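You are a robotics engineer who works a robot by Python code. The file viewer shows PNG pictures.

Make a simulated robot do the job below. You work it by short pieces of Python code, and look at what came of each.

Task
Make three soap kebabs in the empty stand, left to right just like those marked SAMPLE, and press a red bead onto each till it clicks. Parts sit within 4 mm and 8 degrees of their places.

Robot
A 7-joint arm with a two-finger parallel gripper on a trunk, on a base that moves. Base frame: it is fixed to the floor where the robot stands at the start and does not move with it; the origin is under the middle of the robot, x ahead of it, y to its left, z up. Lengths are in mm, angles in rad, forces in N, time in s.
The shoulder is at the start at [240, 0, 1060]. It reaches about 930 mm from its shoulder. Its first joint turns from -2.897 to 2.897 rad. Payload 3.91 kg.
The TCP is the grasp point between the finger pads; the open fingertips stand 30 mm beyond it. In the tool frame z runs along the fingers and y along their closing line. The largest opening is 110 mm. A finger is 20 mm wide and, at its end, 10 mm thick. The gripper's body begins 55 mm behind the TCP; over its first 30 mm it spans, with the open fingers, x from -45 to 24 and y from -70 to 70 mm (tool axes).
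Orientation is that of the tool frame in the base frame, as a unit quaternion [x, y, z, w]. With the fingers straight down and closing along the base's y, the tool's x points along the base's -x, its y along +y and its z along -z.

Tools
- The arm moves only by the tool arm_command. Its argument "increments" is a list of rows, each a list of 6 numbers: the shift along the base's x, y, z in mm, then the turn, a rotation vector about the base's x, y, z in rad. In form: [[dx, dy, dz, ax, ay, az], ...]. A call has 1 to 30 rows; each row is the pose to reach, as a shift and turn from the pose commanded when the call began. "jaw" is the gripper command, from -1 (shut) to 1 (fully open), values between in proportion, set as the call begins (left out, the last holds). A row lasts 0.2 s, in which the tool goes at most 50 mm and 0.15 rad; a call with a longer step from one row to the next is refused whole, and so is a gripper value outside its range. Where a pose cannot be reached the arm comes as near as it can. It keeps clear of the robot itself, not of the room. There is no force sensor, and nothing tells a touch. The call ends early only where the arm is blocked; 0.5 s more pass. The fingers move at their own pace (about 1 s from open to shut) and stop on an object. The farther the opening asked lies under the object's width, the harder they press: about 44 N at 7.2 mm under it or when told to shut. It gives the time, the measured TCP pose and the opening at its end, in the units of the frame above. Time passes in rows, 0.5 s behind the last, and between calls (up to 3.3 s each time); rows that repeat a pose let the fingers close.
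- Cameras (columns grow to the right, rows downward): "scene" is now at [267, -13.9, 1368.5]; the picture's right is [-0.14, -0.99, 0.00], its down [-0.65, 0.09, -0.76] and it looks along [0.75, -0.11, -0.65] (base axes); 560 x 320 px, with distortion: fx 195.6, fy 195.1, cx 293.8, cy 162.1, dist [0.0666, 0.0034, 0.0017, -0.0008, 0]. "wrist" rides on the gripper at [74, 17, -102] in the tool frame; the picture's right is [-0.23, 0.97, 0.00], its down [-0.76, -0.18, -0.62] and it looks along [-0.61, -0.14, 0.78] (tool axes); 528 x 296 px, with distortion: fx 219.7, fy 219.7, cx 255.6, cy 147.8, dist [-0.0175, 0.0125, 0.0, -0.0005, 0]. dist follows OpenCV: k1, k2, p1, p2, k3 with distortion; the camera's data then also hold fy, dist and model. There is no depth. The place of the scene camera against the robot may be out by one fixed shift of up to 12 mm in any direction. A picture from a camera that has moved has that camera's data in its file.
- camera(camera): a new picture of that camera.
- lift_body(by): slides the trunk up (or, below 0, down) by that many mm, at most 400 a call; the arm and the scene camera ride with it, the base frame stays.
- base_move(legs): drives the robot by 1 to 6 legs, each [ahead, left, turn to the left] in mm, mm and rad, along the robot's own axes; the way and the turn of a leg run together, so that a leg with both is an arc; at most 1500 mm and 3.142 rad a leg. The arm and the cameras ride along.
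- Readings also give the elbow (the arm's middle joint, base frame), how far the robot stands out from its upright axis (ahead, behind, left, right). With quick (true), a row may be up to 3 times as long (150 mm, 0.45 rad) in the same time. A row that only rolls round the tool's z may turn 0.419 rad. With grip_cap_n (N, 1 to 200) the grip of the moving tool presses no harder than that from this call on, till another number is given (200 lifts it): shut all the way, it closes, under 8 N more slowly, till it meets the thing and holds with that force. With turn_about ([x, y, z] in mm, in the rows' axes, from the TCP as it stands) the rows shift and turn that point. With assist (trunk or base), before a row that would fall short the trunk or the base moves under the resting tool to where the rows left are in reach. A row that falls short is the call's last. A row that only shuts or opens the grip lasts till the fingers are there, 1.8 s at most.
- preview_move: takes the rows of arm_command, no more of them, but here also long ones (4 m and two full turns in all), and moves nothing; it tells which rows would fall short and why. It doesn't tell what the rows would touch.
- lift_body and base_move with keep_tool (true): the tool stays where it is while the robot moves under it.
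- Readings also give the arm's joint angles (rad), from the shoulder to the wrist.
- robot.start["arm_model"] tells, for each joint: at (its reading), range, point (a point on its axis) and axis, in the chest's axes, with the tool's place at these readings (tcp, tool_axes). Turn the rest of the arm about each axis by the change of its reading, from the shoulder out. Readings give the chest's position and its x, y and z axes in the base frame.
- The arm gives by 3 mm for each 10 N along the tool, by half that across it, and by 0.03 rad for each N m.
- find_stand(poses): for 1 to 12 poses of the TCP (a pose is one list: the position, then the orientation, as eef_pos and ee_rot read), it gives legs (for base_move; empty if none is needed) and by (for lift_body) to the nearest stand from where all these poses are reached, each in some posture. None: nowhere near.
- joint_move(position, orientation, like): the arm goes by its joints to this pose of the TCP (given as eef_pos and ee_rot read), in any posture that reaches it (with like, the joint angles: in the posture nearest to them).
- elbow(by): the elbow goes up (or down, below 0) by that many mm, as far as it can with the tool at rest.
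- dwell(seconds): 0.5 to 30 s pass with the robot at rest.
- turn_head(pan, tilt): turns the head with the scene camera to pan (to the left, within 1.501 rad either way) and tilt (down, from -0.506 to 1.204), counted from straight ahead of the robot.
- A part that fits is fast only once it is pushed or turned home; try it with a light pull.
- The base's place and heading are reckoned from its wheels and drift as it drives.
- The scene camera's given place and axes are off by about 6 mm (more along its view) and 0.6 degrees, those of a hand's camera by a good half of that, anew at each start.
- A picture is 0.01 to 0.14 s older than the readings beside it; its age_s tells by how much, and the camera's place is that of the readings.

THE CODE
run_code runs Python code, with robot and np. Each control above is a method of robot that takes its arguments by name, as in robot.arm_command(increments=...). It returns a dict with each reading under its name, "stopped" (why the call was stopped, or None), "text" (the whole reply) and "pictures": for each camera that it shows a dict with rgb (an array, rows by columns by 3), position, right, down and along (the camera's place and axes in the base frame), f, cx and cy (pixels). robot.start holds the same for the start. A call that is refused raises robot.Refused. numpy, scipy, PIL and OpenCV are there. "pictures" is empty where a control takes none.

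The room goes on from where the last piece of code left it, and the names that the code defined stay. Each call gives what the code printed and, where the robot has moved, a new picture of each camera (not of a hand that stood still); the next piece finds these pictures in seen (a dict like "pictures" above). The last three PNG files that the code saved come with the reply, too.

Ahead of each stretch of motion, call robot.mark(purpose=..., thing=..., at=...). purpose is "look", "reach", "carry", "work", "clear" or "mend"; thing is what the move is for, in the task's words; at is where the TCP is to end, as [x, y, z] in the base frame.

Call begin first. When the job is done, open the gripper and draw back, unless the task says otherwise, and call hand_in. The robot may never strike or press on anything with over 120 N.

Request:
begin()

```text
The code runs in /workdir/runs/start0.
clock: 0.0
eef_pos: [480.1, -279.9, 1160.3]
ee_rot: [0.0, 1.0, 0.0, 0.001]
width: 110.0
joint angles: [-0.204, 1.957, 0.983, 1.892, 0.977, 1.95, 1.218]
elbow: [565.4, 39.7, 1216.6]
trunk travel left (down, up): [-575.0, 107.0]
robot x, y, heading: [0.7, 2.8, 0.003]
stands out: [639.0, 340.0, 340.0, 350.0]
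chest position: [140.0, -0.2, 1059.8]
chest axes: [[1.0, 0.0, 0.0], [0.0, 1.0, 0.0], [0.0, 0.0, 1.0]]
head pan, tilt: [-0.141, 0.712]
at 0 s; pictures: scene, wrist
```

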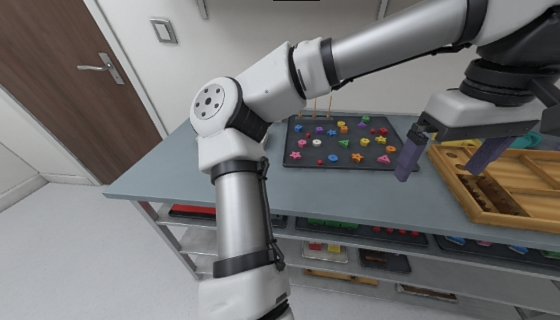

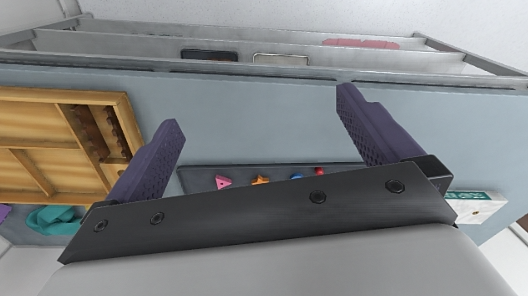

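```python
import cv2, json
from PIL import Image
s=robot.start
print(s.keys())
print(s['text'])
print(s['arm_model'])
for k,p in s['pictures'].items():
    print(k,{a:(b if a!='rgb' else b.shape) for a,b in p.items()})
def save(p,name,box=None,z=3):
    im=p['rgb'] if isinstance(p,dict) else p
    if box: im=im[box[1]:box[3],box[0]:box[2]]
    im=cv2.resize(im,None,fx=z,fy=z,interpolation=cv2.INTER_CUBIC)
    Image.fromarray(im).save(name)
save(s['pictures']['scene'],'a.png',z=3)
save(s['pictures']['scene'],'b.png',(260,80,430,180),z=8)
save(s['pictures']['wrist'],'c.png',z=3)
```

```text
dict_keys(['stopped', 'text', 'clock', 'eef_pos', 'ee_rot', 'width', 'joint angles', 'elbow', 'trunk travel left (down, up)', 'robot x, y, heading', 'stands out', 'chest position', 'chest axes', 'head pan, tilt', 'pictures', 'arm_model'])
clock: 0.0
eef_pos: [480.1, -279.9, 1160.3]
ee_rot: [0.0, 1.0, 0.0, 0.001]
width: 110.0
joint angles: [-0.204, 1.957, 0.983, 1.892, 0.977, 1.95, 1.218]
elbow: [565.4, 39.7, 1216.6]
trunk travel left (down, up): [-575.0, 107.0]
robot x, y, heading: [0.7, 2.8, 0.003]
stands out: [639.0, 340.0, 340.0, 350.0]
chest position: [140.0, -0.2, 1059.8]
chest axes: [[1.0, 0.0, 0.0], [0.0, 1.0, 0.0], [0.0, 0.0, 1.0]]
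head pan, tilt: [-0.141, 0.712]
{'at': [-0.20473, 1.95686, 0.9821, 1.89194, 0.97738, 1.94883, 1.21876], 'range': [[-2.86234, 2.86234], [-1.15192, 2.16421], [-2.56563, 2.56563], [0.03491, 2.56563], [-2.86234, 2.86234], [-2.00713, 2.00713], [-3.00197, 3.00197]], 'point': [[100.0, 0.0, 100.0], [100.0, 0.0, 0.0], [198.0, 20.3, 40.7], [425.3, 37.6, 153.7], [418.4, -66.2, 214.6], [340.0, -279.7, 305.0], [340.0, -279.7, 235.0]], 'axis': [[0.0, 0.0, -1.0], [0.2033, -0.9791, 0.0], [0.9071, 0.1883, 0.3765], [0.4194, -0.4801, -0.7704], [-0.3202, -0.8724, 0.3693], [0.9388, -0.3446, -0.0001], [-0.0001, -0.0001, -1.0]], 'slides': [False, False, False, False, False, False, False], 'tcp': [340.0, -279.8, 100.0], 'tool_axes': [[-1.0, -0.0003, 0.0001], [-0.0003, 1.0, -0.0001], [-0.0001, -0.0001, -1.0]]}
scene {'position': array([ 267. ,  -13.9, 1368.5]), 'right': array([-0.1417, -0.9899,  0.    ]), 'down': array([-0.6466,  0.0925, -0.7572]), 'along': array([ 0.7496, -0.1073, -0.6532]), 'f': 195.6, 'cx': 293.8, 'cy': 162.1, 'fy': 195.1, 'dist': array([ 0.0666,  0.0034,  0.0017, -0.0008,  0.    ]), 'model': 'radial', 'age_s': 0.048, 'rgb': (320, 560, 3)}
wrist {'position': array([ 406.2, -262.1, 1262.9]), 'right': array([2.274e-01, 9.738e-01, 2.000e-04]), 'down': array([ 0.7614, -0.1779,  0.6233]), 'along': array([ 0.6071, -0.1415, -0.782 ]), 'f': 219.7, 'cx': 255.6, 'cy': 147.8, 'fy': 219.7, 'dist': array([-0.0175,  0.0125,  0.    , -0.0005,  0.    ]), 'model': 'radial', 'age_s': 0.03, 'rgb': (296, 528, 3)}
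at 0 s; pictures: a.png, b.png, c.png
```

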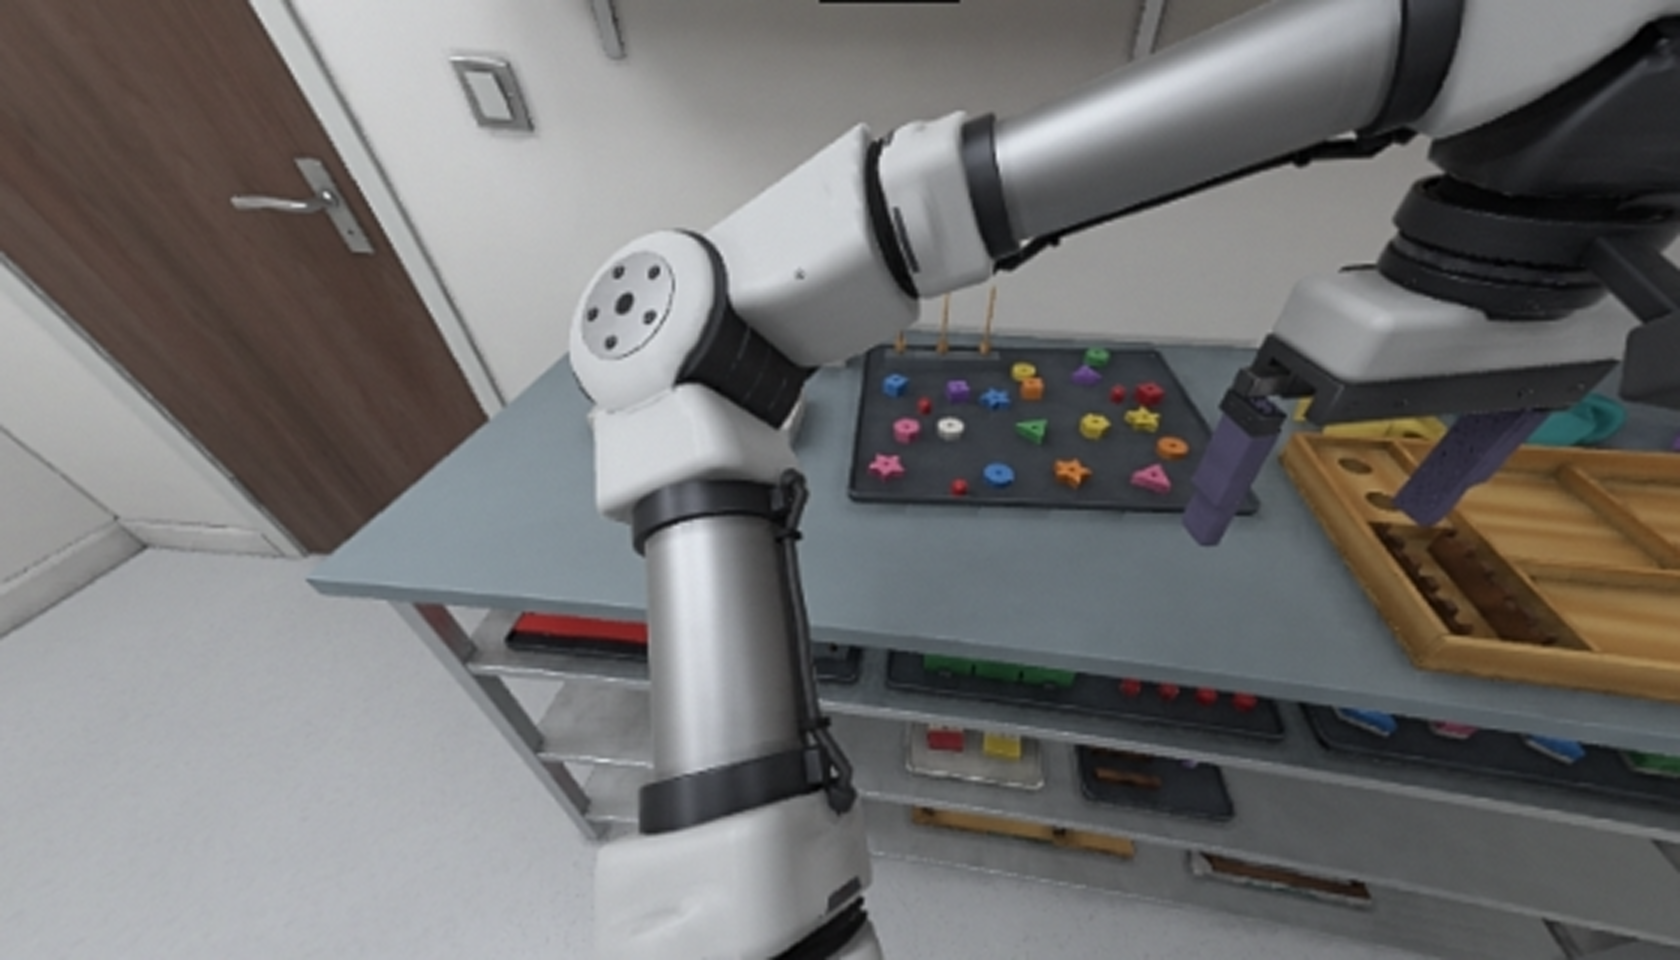

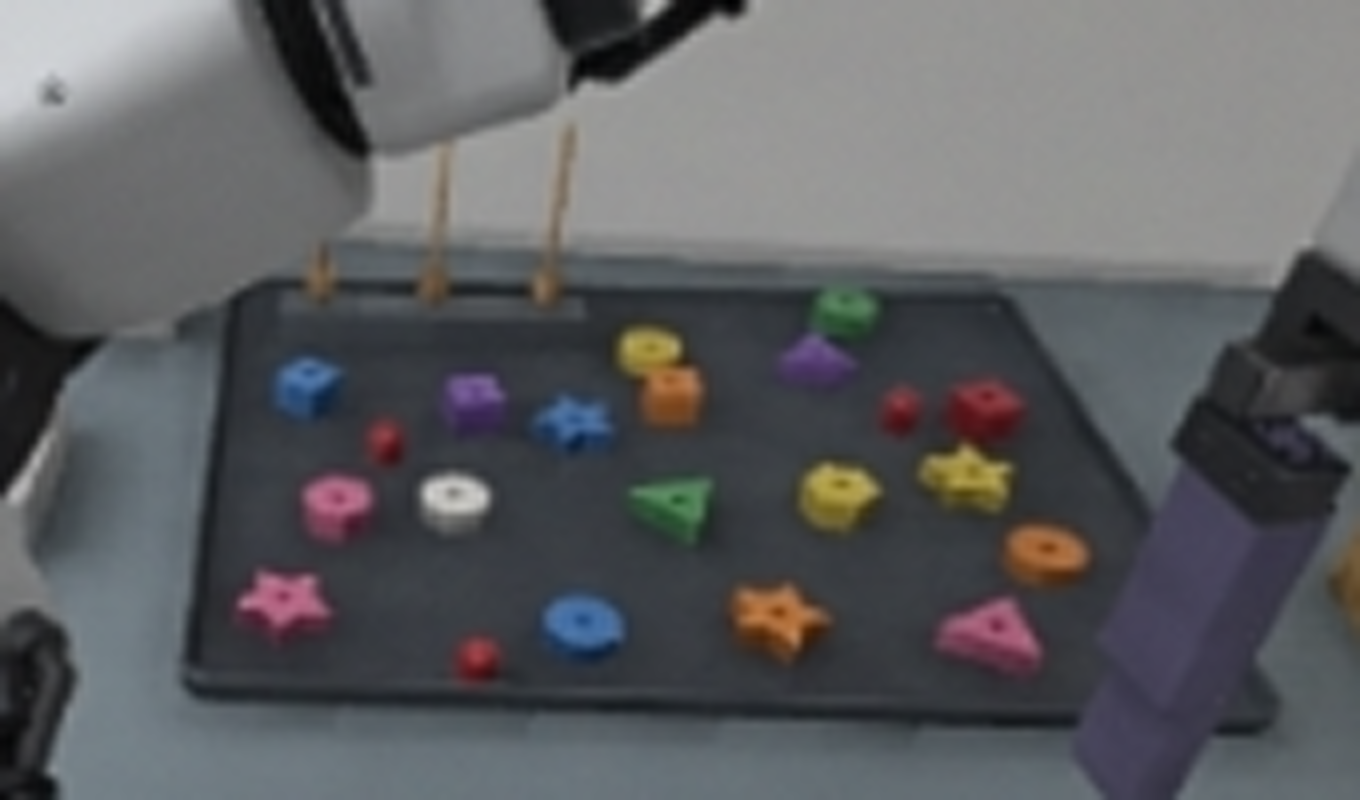

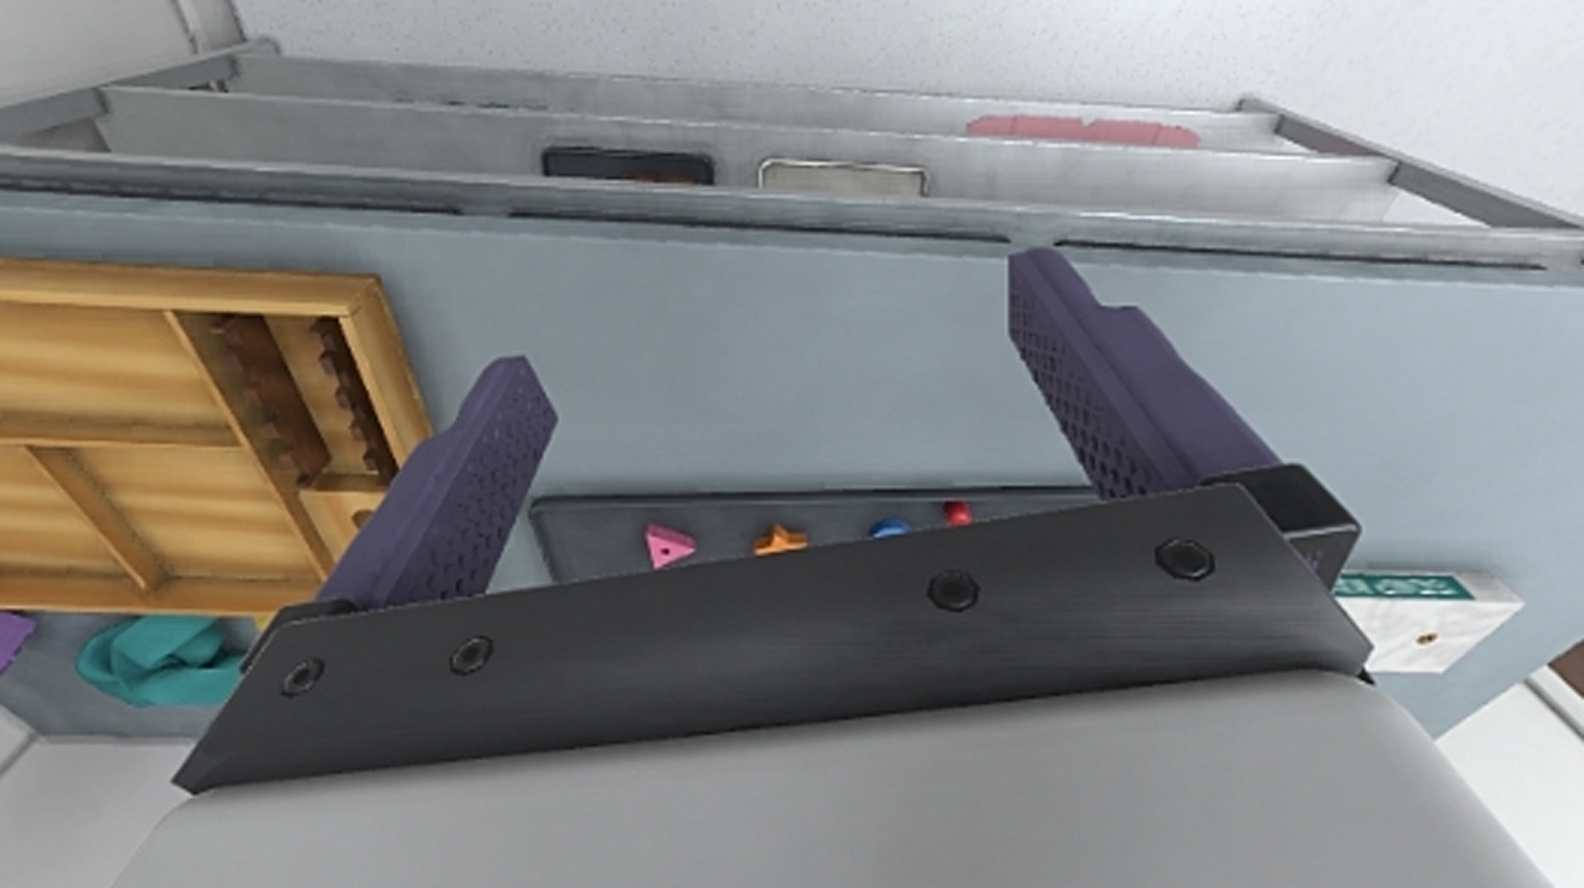

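```python
from scipy.spatial.transform import Rotation as Rot
def K(p): return np.array([[p['f'],0,p['cx']],[0,p.get('fy',p['f']),p['cy']],[0,0,1.]])
def Rc(p): return np.array([p['right'],p['down'],p['along']],float).T
def ray(p,u,v):
    n=cv2.undistortPoints(np.array([[[u,v]]],float),K(p),np.array(p['dist'],float))[0,0]
    d=Rc(p)@np.array([n[0],n[1],1.]); return np.array(p['position'],float),d/np.linalg.norm(d)
def onz(p,u,v,z):
    o,d=ray(p,u,v); return o+d*(z-o[2])/d[2]
def proj(p,X):
    X=np.atleast_2d(np.array(X,float)); c=(X-p['position'])@Rc(p)
    uv,_=cv2.projectPoints(c,np.zeros(3),np.zeros(3),K(p),np.array(p['dist'],float)); return uv[:,0,:]
def tri(obs):
    A=np.zeros((3,3));b=np.zeros(3);R=[]
    for p,u,v in obs:
        o,d=ray(p,u,v);M=np.eye(3)-np.outer(d,d);A+=M;b+=M@o;R.append((o,M))
    X=np.linalg.solve(A,b); return X,[round(float(np.linalg.norm(M@(X-o))),1) for o,M in R]
np.set_printoptions(precision=1,suppress=True,linewidth=150)
S0=s['pictures']['scene'];W0=s['pictures']['wrist']
def zc(x,y,box=(260,80),z=8): return (box[0]+(x+.5)/z-.5,box[1]+(y+.5)/z-.5)
print(tri([(S0,*zc(997,626)),(W0,*zc(664,550,(0,0),3))]))
print(tri([(S0,*zc(479,659)),(W0,*zc(958,513,(0,0),3))]))
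print(tri([(S0,*zc(1275,722)),(W0,*zc(533,500,(0,0),3))]))
for z in (850,870,890):
  print(z,[onz(S0,*zc(*q),z) for q in [(190,690),(245,285),(1000,290),(1275,722),(320,300),(432,300),(546,303)]])
  print([onz(S0,*zc(*q,(0,0),3),z) for q in [(310,582),(900,635),(1670,735)]])
```

```text
(array([ 802.2, -445.4,  877.4]), [2.9, 2.9])
(array([ 823. , -194.8,  869.2]), [2.6, 2.6])
(array([ 711.2, -520.2,  889.5]), [2.3, 2.3])
850 [array([845.5, -54.7, 850. ]), array([1264.5, -136.3,  850. ]), array([1177.6, -646.8,  850. ]), array([ 751.1, -562.5,  850. ]), array([1235.5, -184.7,  850. ]), array([1224.3, -261.1,  850. ]), array([1208.5, -337.4,  850. ])]
[array([795.3, 536.8, 850. ]), array([625.5, -83.8, 850. ]), array([ 451.9, -712.9,  850. ])]
870 [array([823.2, -53.1, 870. ]), array([1226. , -131.5,  870. ]), array([1142.5, -622.4,  870. ]), array([ 732.4, -541.4,  870. ]), array([1198.1, -178.1,  870. ]), array([1187.4, -251.6,  870. ]), array([1172.2, -325. ,  870. ])]
[array([774.9, 515.5, 870. ]), array([611.7, -81.1, 870. ]), array([ 444.7, -686. ,  870. ])]
890 [array([800.9, -51.5, 890. ]), array([1187.5, -126.8,  890. ]), array([1107.3, -598. ,  890. ]), array([ 713.8, -520.2,  890. ]), array([1160.7, -171.5,  890. ]), array([1150.4, -242. ,  890. ]), array([1135.8, -312.5,  890. ])]
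[array([754.6, 494.3, 890. ]), array([597.9, -78.4, 890. ]), array([ 437.6, -659. ,  890. ])]
at 0 s; pictures: none, as the robot has not moved
```

```python
f3=lambda x,y: zc(x,y,(0,0),3)
th=np.radians(-15.4); n=np.array([np.cos(th),np.sin(th),0]); l=np.array([-np.sin(th),np.cos(th),0])
def nl(X): return np.array([X@n,X@l,X[2]])
print('foot',nl(onz(S0,*f3(592,838),0)))
print('edge',[nl(onz(S0,*f3(*q),865)) for q in [(310,582),(900,635),(1670,735)]])
print('edge w',[nl(onz(W0,*f3(*q),865)) for q in [(10,205),(800,248),(1570,282)]])
print('back',[nl(onz(S0,*f3(*q),865)) for q in [(930,328),(1250,346)]])
print('tray',[nl(onz(S0,*zc(*q),868)) for q in [(190,690),(245,285),(1000,290),(1275,722),(320,300),(432,300),(546,303)]])
def onplane(p,u,v,nn,d0):
    o,d=ray(p,u,v); return o+d*(d0-o@nn)/(d@nn)
print('bracket',nl(onplane(S0,*f3(612,55),n,1290)),nl(onplane(S0,*f3(1143,58),n,1290)))
print('tip',nl(onplane(S0,*zc(571,125),n,1215)))
print('box',[nl(onz(W0,*f3(*q),890)) for q in [(1520,603),(1440,672),(1340,600),(1427,638)]])
def qdown(yaw): # tool down, closing line turned by yaw from +y
    return (Rot.from_euler('z',yaw)*Rot.from_quat([0,1,0,0])).as_quat()
q=list(qdown(th))
print(robot.find_stand(poses=[[1187,-251,1030]+q,[1187,-251,900]+q,[810,-445,890]+q,[880,-110,890]+q])['text'])
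```

```text
foot [661.9 710.6   0. ]
edge [array([613.7, 709.3, 865. ]), array([614.8,  84.5, 865. ]), array([ 614.4, -549.2,  865. ])]
edge w [array([ 613.1, -591.7,  865. ]), array([ 620.6, -118.3,  865. ]), array([624.1, 379.6, 865. ])]
back [array([1314.5,  100. ,  865. ]), array([1301.5, -462.4,  865. ])]
tray [array([810. , 167.9, 868. ]), array([1220.7,  199.3,  868. ]), array([1270.8, -298.1,  868. ]), array([ 852.3, -329. ,  868. ]), array([1206.2,  146.8,  868. ]), array([1215.4,   72.8,  868. ]), array([1220.2,   -2.2,  868. ])]
bracket [1290.   584.  1263.5] [1290.  -161.9 1270.5]
tip [1215.    -3.   989.5]
box [array([913.6, 549.1, 890. ]), array([1023.9,  553.8,  890. ]), array([916.8, 388.3, 890. ]), array([969. , 503.3, 890. ])]
legs: [[300.0, -75.0, 0.0]]
by: 100.0
at 0 s; pictures: scene, wrist
```

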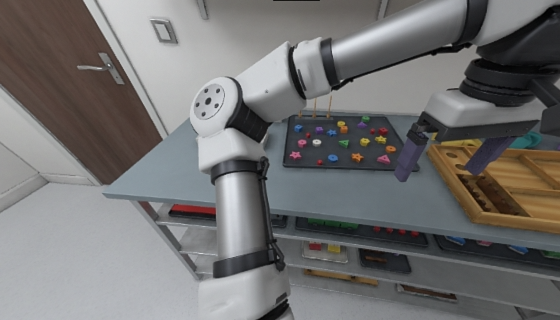

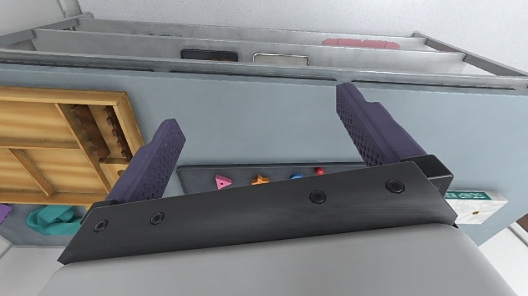

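```python
im=W0['rgb'][170:250,420:528][::-1,::-1]
save(np.ascontiguousarray(im),'a.png',z=10)
save(S0,'b.png',(230,90,340,170),z=10)
```

```text
at 0 s; pictures: a.png, b.png
```

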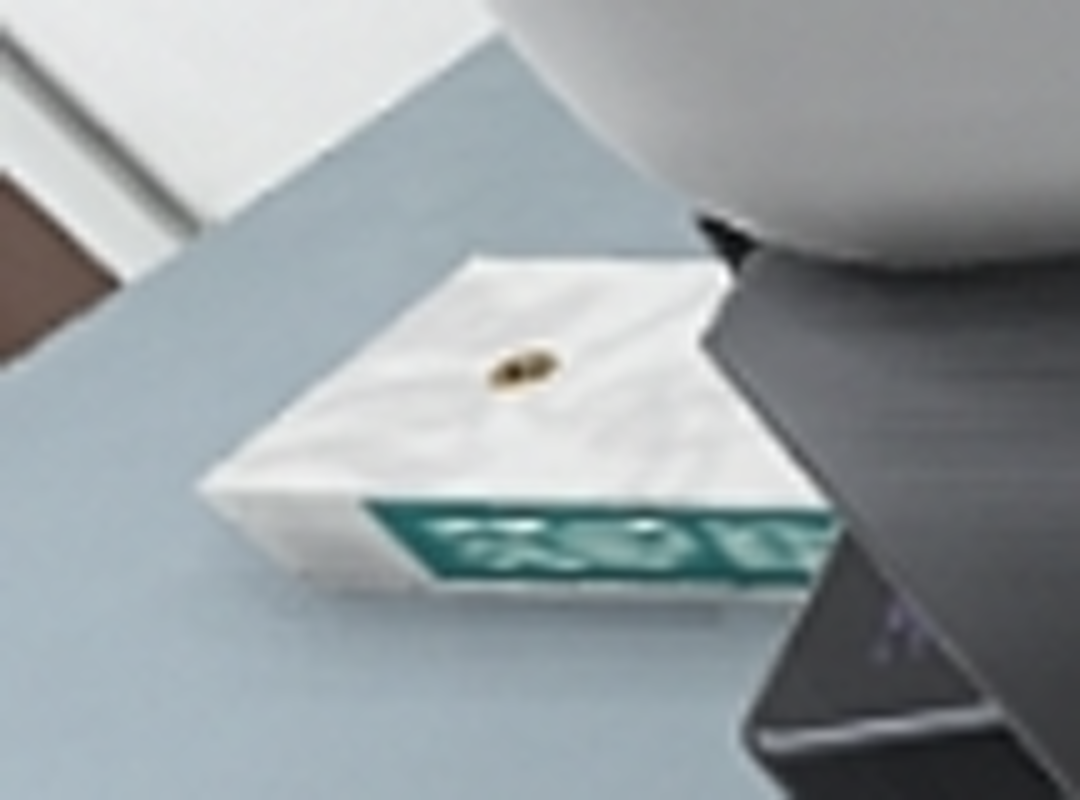

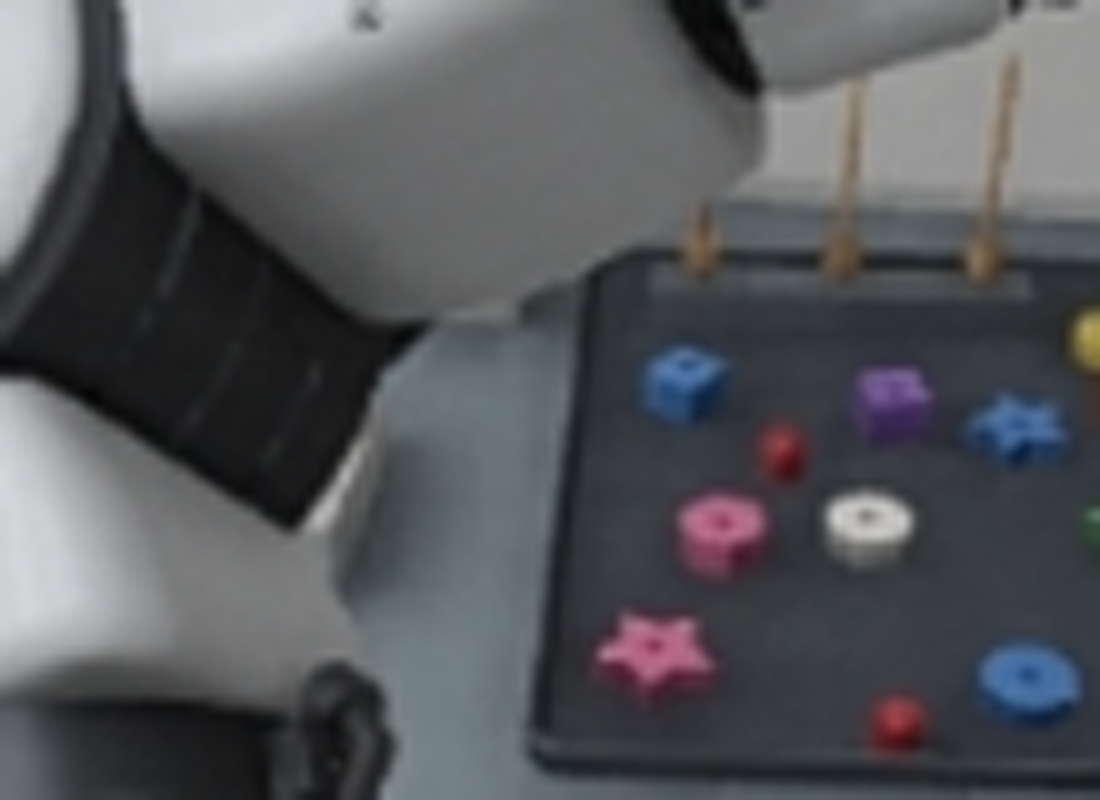

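```python
for a,b in [((470,665),(1584,235)),((540,752),(1395,165)),((595,828),(1278,120)),((470,665),(1395,165)),((540,752),(1278,120)),((595,828),(1245,100))]:
    X,e=tri([(S0,*f3(*a)),(W0,*f3(*b))]);print(a,b,nl(X),e)
# tray corner on shelf 2
X,e=tri([(S0,*f3(1040,785)),(W0,*f3(762,162))]);print(nl(X),e)
X,e=tri([(S0,*f3(1232,818)),(W0,*f3(545,150))]);print(nl(X),e)
save(S0,'a.png',(100,170,330,320),z=6)
```

```text
(470, 665) (1584, 235) [689.1 723.8 582.9] [1.0, 1.0]
(540, 752) (1395, 165) [681.4 707.2 338. ] [3.0, 3.0]
(595, 828) (1278, 120) [658.9 665.3 124.6] [18.3, 18.3]
(470, 665) (1395, 165) [667.6 650.5 533.3] [90.3, 90.3]
(540, 752) (1278, 120) [693.1 710.1 199.6] [73.7, 73.7]
(595, 828) (1245, 100) [681.5 721.8 -30. ] [8.8, 8.8]
[ 704.4 -141.5  379.1] [1.4, 1.4]
[ 692.8 -411.9  400.4] [0.9, 0.9]
at 0 s; pictures: a.png
```

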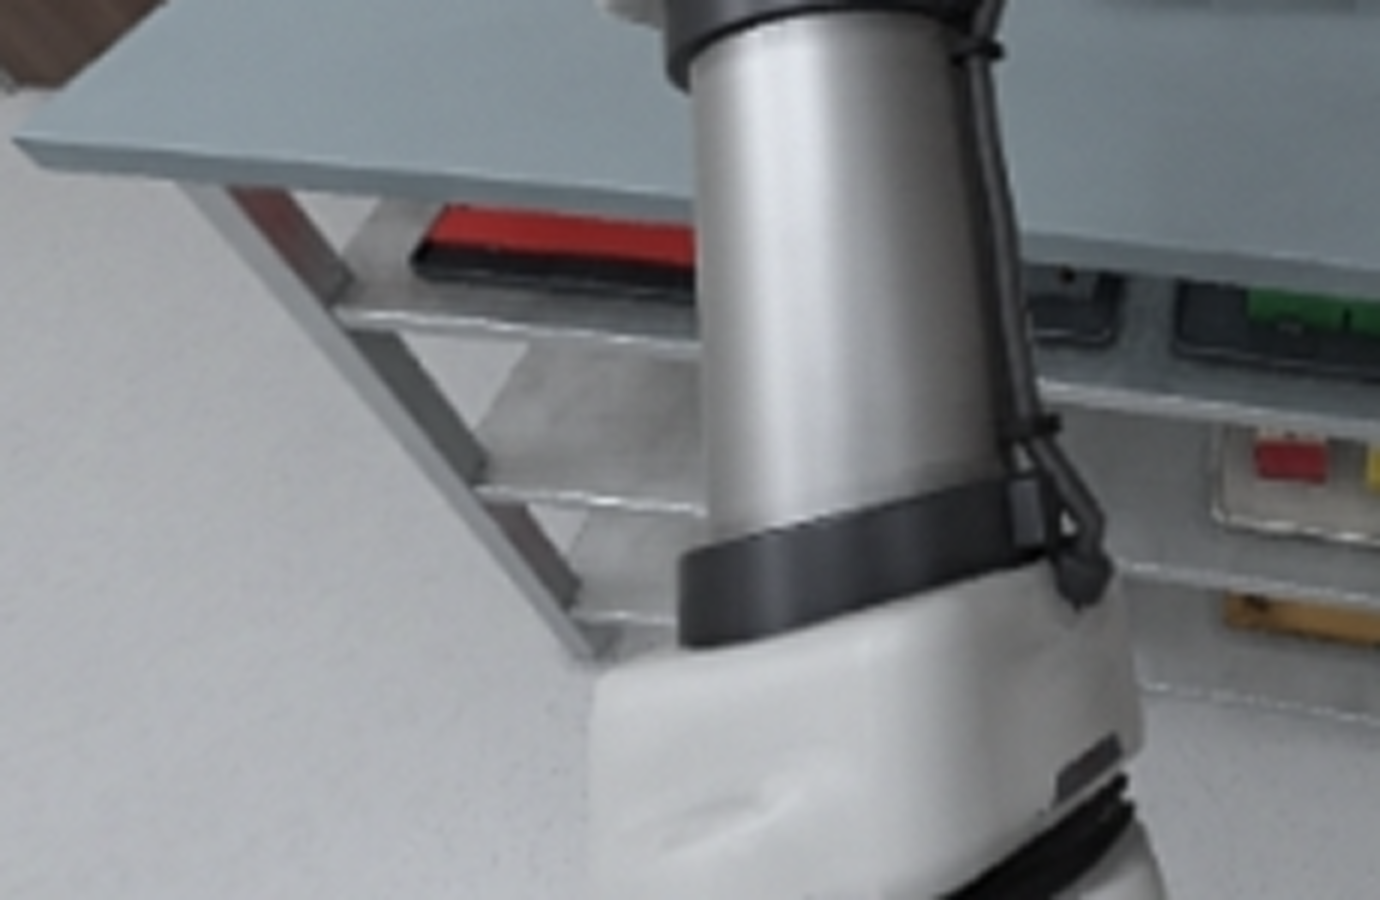

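```python
tgt=275*n+130*l
dth=th-0.003
d=tgt[:2]-np.array([0.7,2.8])
a=-(0.003+dth/2); R2=np.array([[np.cos(a),-np.sin(a)],[np.sin(a),np.cos(a)]])
ab=R2@d/np.sinc(dth/2/np.pi)
tcp_end=tgt+480*n-280*l+np.array([0,0,1160])
robot.mark(purpose="reach",thing="skewers and soap pieces on the tray",at=[float(v) for v in tcp_end])
r=robot.base_move(legs=[[float(ab[0]),float(ab[1]),float(dth)]])
print(r['text'])
```

```text
clock: 2.4
eef_pos: [670.9, -360.9, 1160.3]
ee_rot: [0.145, 0.989, 0.0, 0.0]
width: 110.0
joint angles: [-0.204, 1.957, 0.983, 1.892, 0.977, 1.95, 1.218]
elbow: [845.9, -82.3, 1212.8]
trunk travel left (down, up): [-575.0, 107.0]
robot x, y, heading: [288.9, 43.7, -0.293]
stands out: [639.0, 340.0, 340.0, 350.0]
chest position: [428.4, 5.2, 1060.1]
chest axes: [[0.9579, -0.2871, -0.0003], [0.2871, 0.9579, 0.0001], [0.0002, -0.0002, 1.0]]
head pan, tilt: [-0.141, 0.712]
at 2 s; pictures: scene, wrist
```

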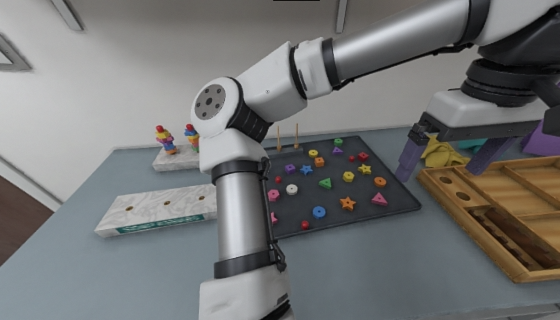

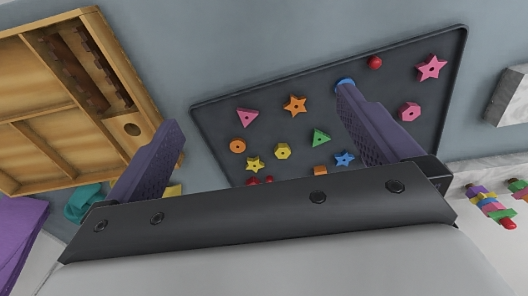

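```python
S1=seen['scene'];W1=seen['wrist']
save(S1,'a.png',(85,110,225,245),z=8)
save(S1,'b.png',(260,115,430,240),z=8)
save(np.ascontiguousarray(W1['rgb'][::-1,::-1]),'c.png',z=3)
print({k:v for k,v in S1.items() if k!='rgb'})
```

```text
{'position': array([ 544.3,  -45.1, 1368.4]), 'right': array([-0.4, -0.9, -0. ]), 'down': array([-0.6,  0.3, -0.8]), 'along': array([ 0.7, -0.3, -0.7]), 'f': 195.6, 'cx': 293.8, 'cy': 162.1, 'fy': 195.1, 'dist': array([ 0.1,  0. ,  0. , -0. ,  0. ]), 'model': 'radial', 'age_s': 0.035}
at 2 s; pictures: a.png, b.png, c.png
```

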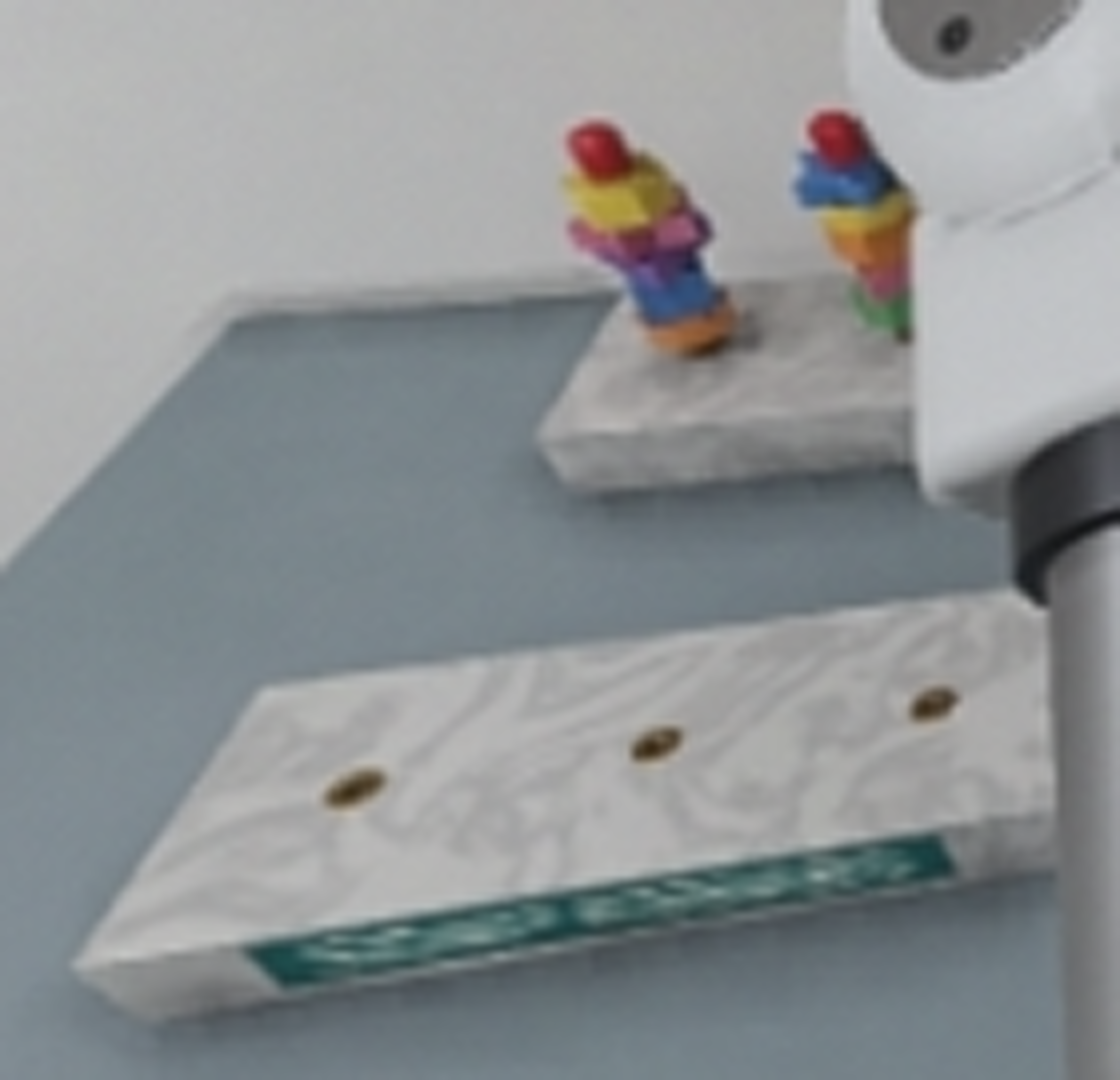

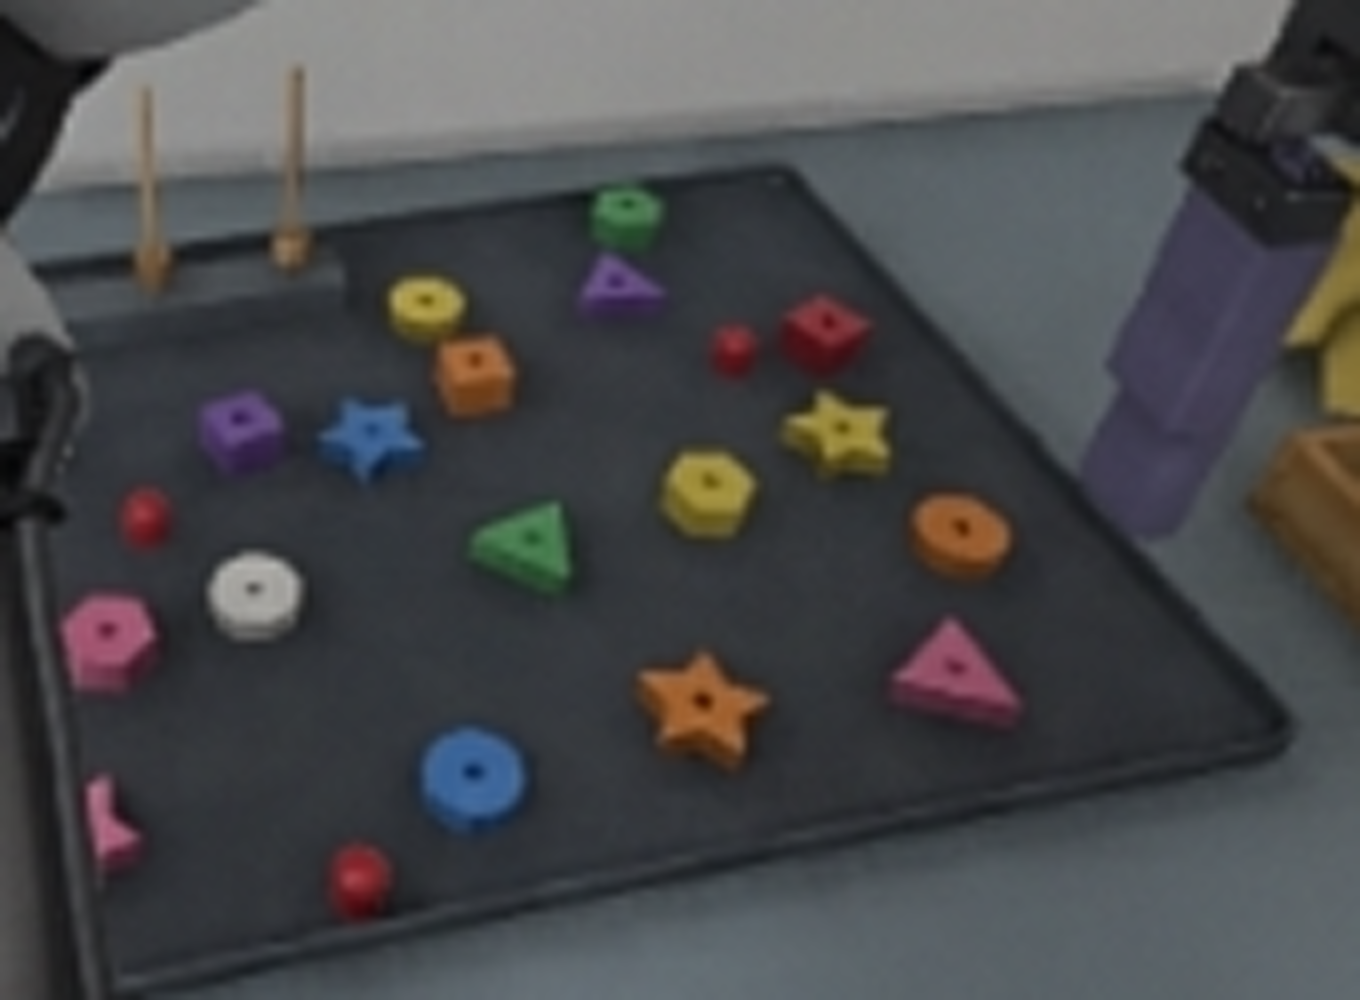

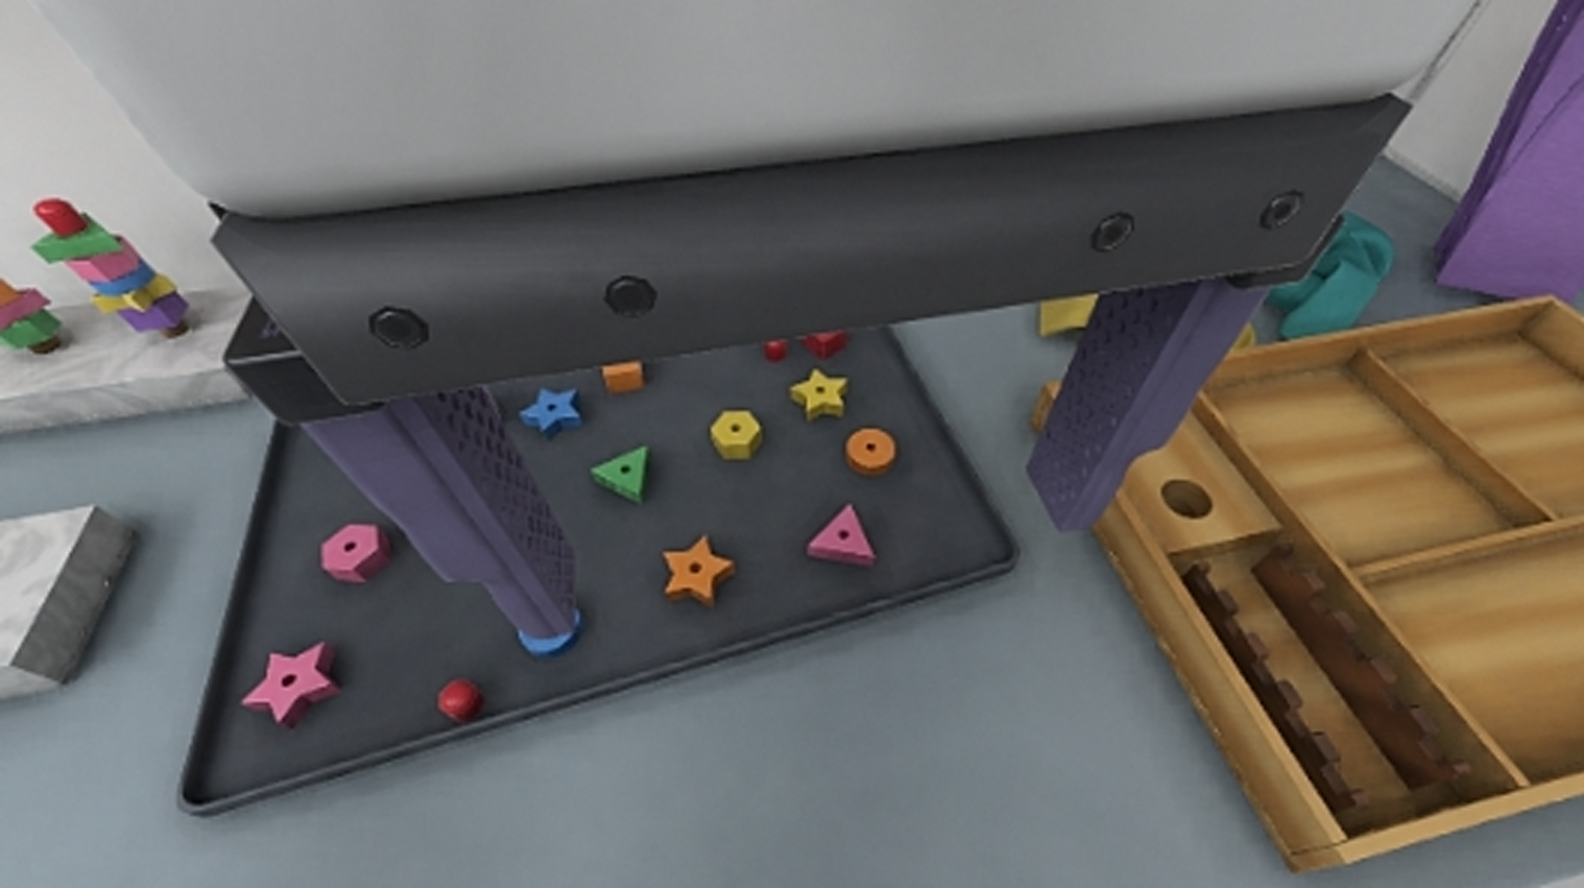

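```python
sb=lambda x,y: zc(x,y,(260,115),8)
sa=lambda x,y: zc(x,y,(85,110),8)
def wf(x,y,z=3,box=(0,0)):
    u,v=zc(x,y,box,z); return (527-u,295-v)
pairs={'blue star':((372,431),(551,408)),'green tri':((532,538),(626,469)),'yellow hex':((710,482),(736,429)),'yellow star':((842,428),(820,390)),'orange disc':((961,527),(871,447)),'pink tri':((955,667),(843,535)),'orange star':((703,700),(695,568)),'pink hex':((107,630),(350,547)),'bead':((359,880),(461,700)),'bead2':((734,350),(775,349))}
for k,(a,b) in pairs.items():
    X,e=tri([(S1,*sb(*a)),(W1,*wf(*b))]);print(k,X,nl(X),e)
print('corner',tri([(S1,*sb(1290,722)),(W1,*wf(1015,550))]))
for z in (890,900):
  print('sockets',[onz(S1,*sa(*q),z) for q in [(355,788),(657,744),(933,705)]])
  print('stand',[onz(S1,*sa(*q),z) for q in [(75,965),(262,688)]], [onz(W1,*wf(*q),z) for q in [(97,507),(12,665)]])
  print('sample',[onz(S1,*sa(*q),z) for q in [(705,345),(540,438)]],[onz(W1,*wf(*q),z) for q in [(45,347),(175,330)]])
  print('skewer',[onz(S1,*sb(*q),z) for q in [(153,268),(290,248)]])
print(tri([(S1,*sb(296,68)),(S0,*zc(571,125))]),tri([(S1,*sb(290,248)),(S0,*zc(546,288))]))
```

```text
blue star [1013.8 -313.3  869.9] [1060.6  -32.8  869.9] [1.5, 1.5]
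green tri [ 924.3 -344.5  870.9] [982.6 -86.7 870.9] [0.5, 0.5]
yellow hex [ 914.2 -429.6  877.9] [ 995.5 -171.4  877.9] [1.4, 1.4]
yellow star [ 917.3 -504.9  878.7] [1018.4 -243.2  878.7] [1.7, 1.7]
orange disc [ 847.  -507.8  879.9] [ 951.5 -264.6  879.9] [1.0, 1.0]
pink tri [ 790.9 -450.2  881.9] [ 882.1 -224.   881.9] [0.5, 0.5]
orange star [ 820.8 -355.9  875.7] [ 885.8 -125.2  875.7] [0.3, 0.3]
pink hex [ 954.4 -159.4  870.3] [962.5  99.8 870.3] [0.1, 0.1]
bead [ 813.9 -202.8  865.3] [838.6  20.6 865.3] [1.4, 1.4]
bead2 [ 986.4 -499.7  871.9] [1083.7 -219.8  871.9] [4.0, 4.0]
corner (array([ 722.9, -540.2,  884.6]), [2.2, 2.2])
sockets [array([1062.9,  229.3,  890. ]), array([1039.1,  138.4,  890. ]), array([1015.1,   47.8,  890. ])]
stand [array([1020.7,  292.7,  890. ]), array([1130.5,  265. ,  890. ])] [array([1054.2,  -24.5,  890. ]), array([949.2,   4.9, 890. ])]
sample [array([1295. ,  122.9,  890. ]), array([1249.9,  186.7,  890. ])] [array([1261.1,   25.5,  890. ]), array([1234.6,  -63.6,  890. ])]
skewer [array([1153. , -258.7,  890. ]), array([1139.4, -329.6,  890. ])]
sockets [array([1052.1,  223.5,  900. ]), array([1028.8,  134.5,  900. ]), array([1005.3,   45.9,  900. ])]
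stand [array([1010.8,  285.7,  900. ]), array([1118.3,  258.5,  900. ])] [array([1042.2,  -32.5,  900. ]), array([940. ,  -3.9, 900. ])]
sample [array([1279.3,  119.4,  900. ]), array([1235.1,  181.9,  900. ])] [array([1243.5,   16.2,  900. ]), array([1217.7,  -70.5,  900. ])]
skewer [array([1140.3, -254.3,  900. ]), array([1126.9, -323.6,  900. ])]
(array([1076.6, -297.4, 1031.5]), [5.0, 5.0]) (array([1089.2, -300.4,  928. ]), [5.7, 5.7])
at 2 s; pictures: none, as the robot has not moved
```

```python
from scipy.spatial.transform import Slerp
R0=Rot.from_quat([0,1,0,0])
def ori(psi,tilt=0.): return Rot.from_euler('z',np.radians(psi))*Rot.from_euler('y',-np.radians(tilt))*R0
def jw(w): return float(np.clip(-1+2*w/110,-1,1))
class St: pass
G=St(); G.p=np.array(r['eef_pos'],float); G.R=Rot.from_quat(r['ee_rot']); G.last=r; G.log=[]
def store(r,tag):
    d={'tag':tag,'p':np.array(r['eef_pos'],float),'R':Rot.from_quat(r['ee_rot']),'w':r['width'],'cp':G.p.copy(),'cR':G.R,'q':r['joint angles']}
    d.update(r['pictures']); G.log.append(d); return len(G.log)-1
r['pictures']={'scene':S1,'wrist':W1}; store(r,'start')
def plan(wps,vmax=42.,acc=14.,blend=40.,vend=None,slow=0.):
    """wps: list of (pos,Rot|None). rounded corners, ramped speed; the last `slow` mm go at vend mm/row"""
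    P=[G.p.copy()];Rs=[G.R]
    for p,R in wps: P.append(np.array(p,float));Rs.append(R if R is not None else Rs[-1])
    N=len(P)-1; sl=Slerp(np.arange(N+1),Rot.concatenate(Rs)); P=np.array(P)
    L=np.linalg.norm(np.diff(P,axis=0),axis=1)+1e-6
    lin=lambda t: np.array([np.interp(t,np.arange(N+1),P[:,k]) for k in range(3)]).T
    t=np.linspace(0,N,400*N+1); X=lin(t)
    bl=blend if hasattr(blend,'__len__') else [blend]*N
    for i in range(1,N):
        a=min(bl[i-1]/L[i-1],.5 if i>1 else .9);b=min(bl[i-1]/L[i],.5 if i<N-1 else .9)
        if a<=0 or b<=0: continue
        m=(t>=i-a)&(t<=i+b); u=((t[m]-(i-a))/(a+b))[:,None]
        X[m]=(1-u)**2*lin(i-a)+2*u*(1-u)*P[i]+u**2*lin(i+b)
    Q=sl(t); dx=np.linalg.norm(np.diff(X,axis=0),axis=1); da=(Q[1:]*Q[:-1].inv()).magnitude()
    ds=np.maximum(dx,da*vmax/0.135)+1e-9; s_=np.r_[0,np.cumsum(ds)]; sm=(s_[1:]+s_[:-1])/2; S=s_[-1]
    v=np.minimum(vmax,np.minimum(np.sqrt(2*acc*sm),np.sqrt(2*acc*(S-sm))))
    if vend: v=np.minimum(v,np.sqrt(vend**2+2*acc*np.maximum(0,S-sm-slow)))
    T=np.r_[0,np.cumsum(ds/np.maximum(v,1e-3))]; k=max(1,int(np.ceil(T[-1])))
    ti=np.interp(np.arange(1,k+1)/k*T[-1],T,t)
    Xi=np.array([np.interp(ti,t,X[:,j]) for j in range(3)]).T; Qi=sl(np.clip(ti,0,N))
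    return [(Xi[i],Qi[i]) for i in range(k)]
def rows_of(path): return [[float(v) for v in np.r_[p-G.p,(R*G.R.inv()).as_rotvec()]] for p,R in path]
def run(path,tag='',w=None,quiet=False,**kw):
    if w is not None: kw['jaw']=jw(w)
    while path:
        part,path=path[:30],path[30:]
        r=robot.arm_command(increments=rows_of(part),**kw); kw.pop('jaw',None)
        G.p,G.R=part[-1][0].copy(),part[-1][1]; G.last=r
        if r['stopped']:
            print('STOPPED',r['text']); G.p=np.array(r['eef_pos'],float); G.R=Rot.from_quat(r['ee_rot']); break
    pics=dict(r['pictures'])
    for c in ('wrist','scene'):
        if c not in pics: pics[c]=robot.camera(camera=c)['pictures'][c]
    r['pictures']=pics; i=store(r,tag)
    e=np.array(r['eef_pos'])-G.p; ea=np.degrees((Rot.from_quat(r['ee_rot'])*G.R.inv()).as_rotvec())
    if not quiet: print(f"[{i}] {tag} t={r['clock']} p={r['eef_pos']} err={np.round(e,1)} aerr={ea.round(2).tolist()} w={r['width']} q={r['joint angles']} elbow={r['elbow']} trunk={r['trunk travel left (down, up)']}")
    return i
def go(wps,tag='',w=None,cap=None,**kw):
    extra={} if cap is None else {'grip_cap_n':cap}
    return run(plan(wps,**kw),tag,w,**extra)
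def mark(purpose,thing,at): robot.mark(purpose=purpose,thing=thing,at=[round(float(v),1) for v in at])
def onvert(p,u,v,xy):
    o,d=ray(p,u,v); t=((np.array(xy[:2])-o[:2])@d[:2])/(d[:2]@d[:2]); return o+t*d
print(onvert(S1,*sb(296,68),(1127,-324)),onvert(S1,*sb(145,88),(1140,-254)))
path=plan([((860,-270,1120),ori(-14,15)),((1090,-173,1040),ori(-11,30)),((1145,-184,990),None)])
print(len(path)); print(robot.preview_move(increments=rows_of(path))['text'])
# finger corners check
def toolpts(d,pts): return d['p']+d['R'].apply(pts)
im=cv2.resize(W1['rgb'],None,fx=3,fy=3,interpolation=cv2.INTER_CUBIC)
for u,v in proj(W1,toolpts(G.log[0],[[x,y,z] for x in(-10,10) for y in (-55,55,-65,65) for z in (30,)]+[[0,0,0]])):
    cv2.circle(im,(int(u*3+1),int(v*3+1)),3,(255,255,0),-1)
Image.fromarray(im).save('a.png')
```

```text
[1126.2 -325.6 1002.9] [1139.4 -255.7 1002.4]
16
every row is in reach
at 2 s; pictures: scene, wrist, a.png
```

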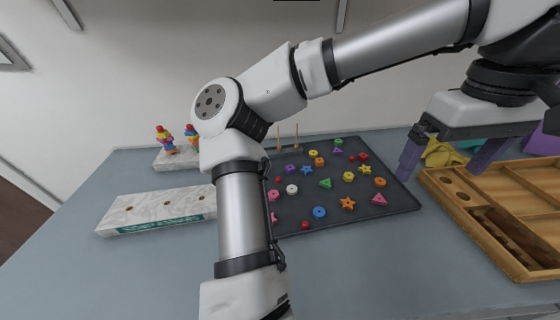

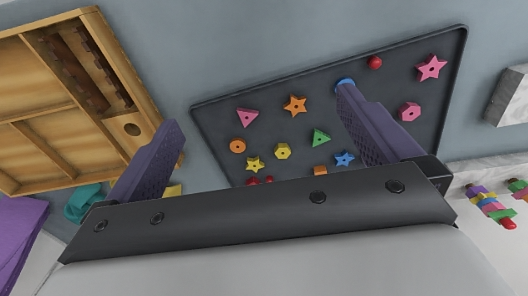

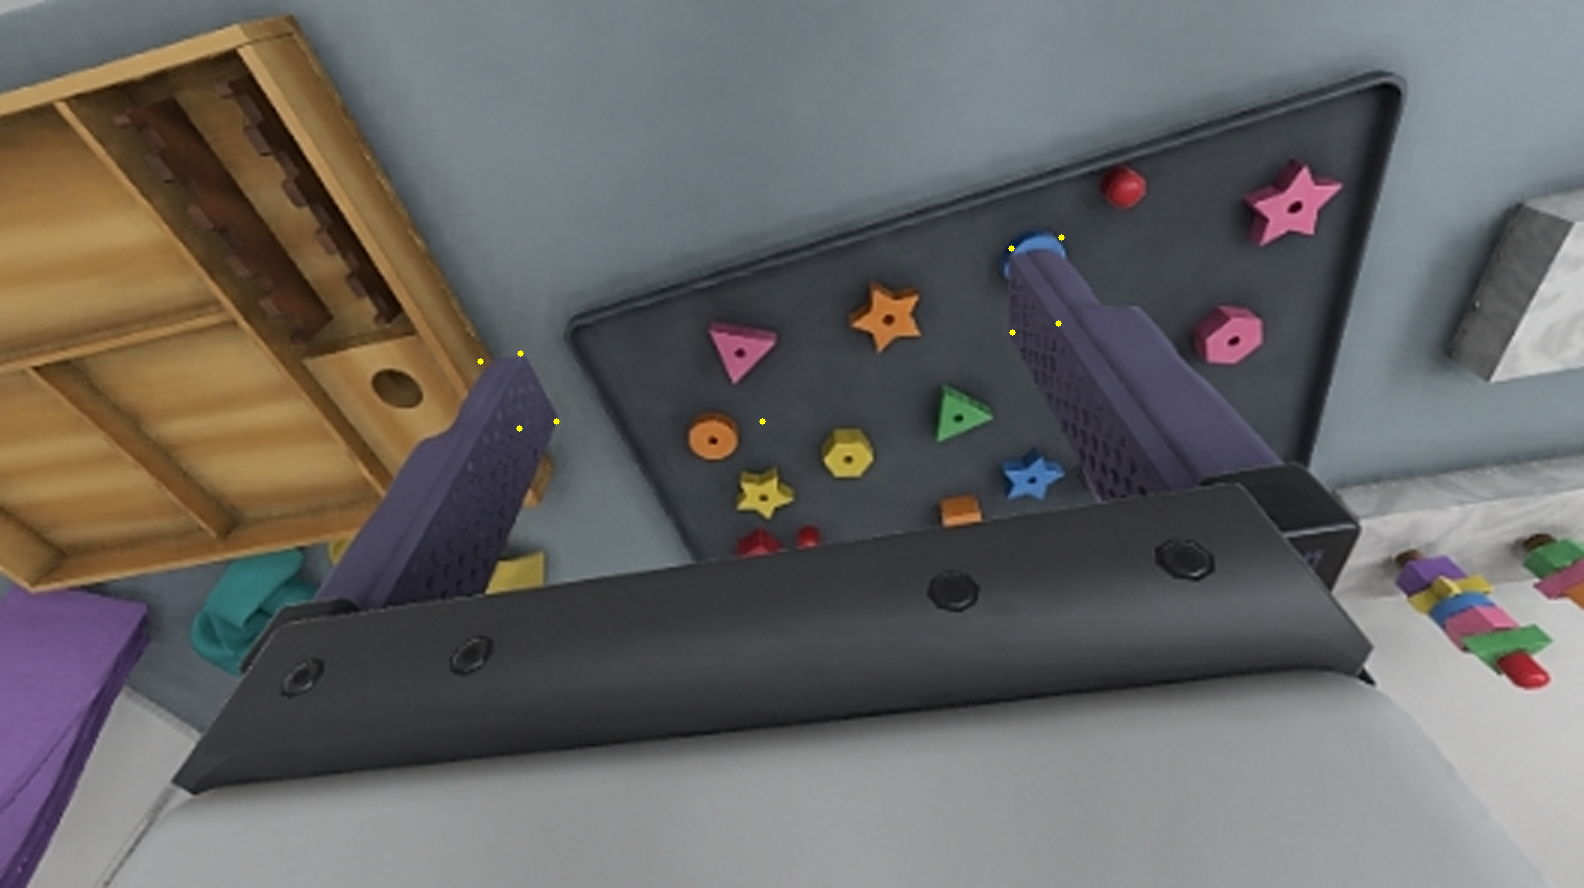

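```python
def show(i,name='a.png',z=3,box=None,pts=None,cam='wrist',pic=None):
    p=pic or G.log[i][cam]; im=p['rgb']; H,Wd=im.shape[:2]
    if cam=='wrist': im=np.ascontiguousarray(im[::-1,::-1])
    b=box or (0,0,Wd,H)
    im=cv2.resize(im[b[1]:b[3],b[0]:b[2]],None,fx=z,fy=z,interpolation=cv2.INTER_CUBIC)
    if pts is not None:
        for u,v in proj(p,pts):
            if cam=='wrist': u,v=Wd-1-u,H-1-v
            cv2.circle(im,(int(round((u-b[0]+.5)*z-.5)),int(round((v-b[1]+.5)*z-.5))),2,(0,255,255),-1)
    if name: Image.fromarray(im).save(name)
    return im
mark("reach","left skewer",(1145,-184,985))
i=go([((930,-245,1085),ori(-13,15))],'way in')
show(i); show(i,'b.png',cam='scene')
```

```text
[1] way in t=4.8 p=[931.1, -244.6, 1083.2] err=[ 1.1  0.4 -1.8] aerr=[-0.02, 0.08, 0.02] w=110.0 q=[-0.782, 1.84, 1.154, 1.923, 1.417, 1.775, 1.883] elbow=[841.5, 107.9, 1169.7] trunk=[-575.0, 107.0]
at 5 s; pictures: scene, wrist, a.png, b.png
```

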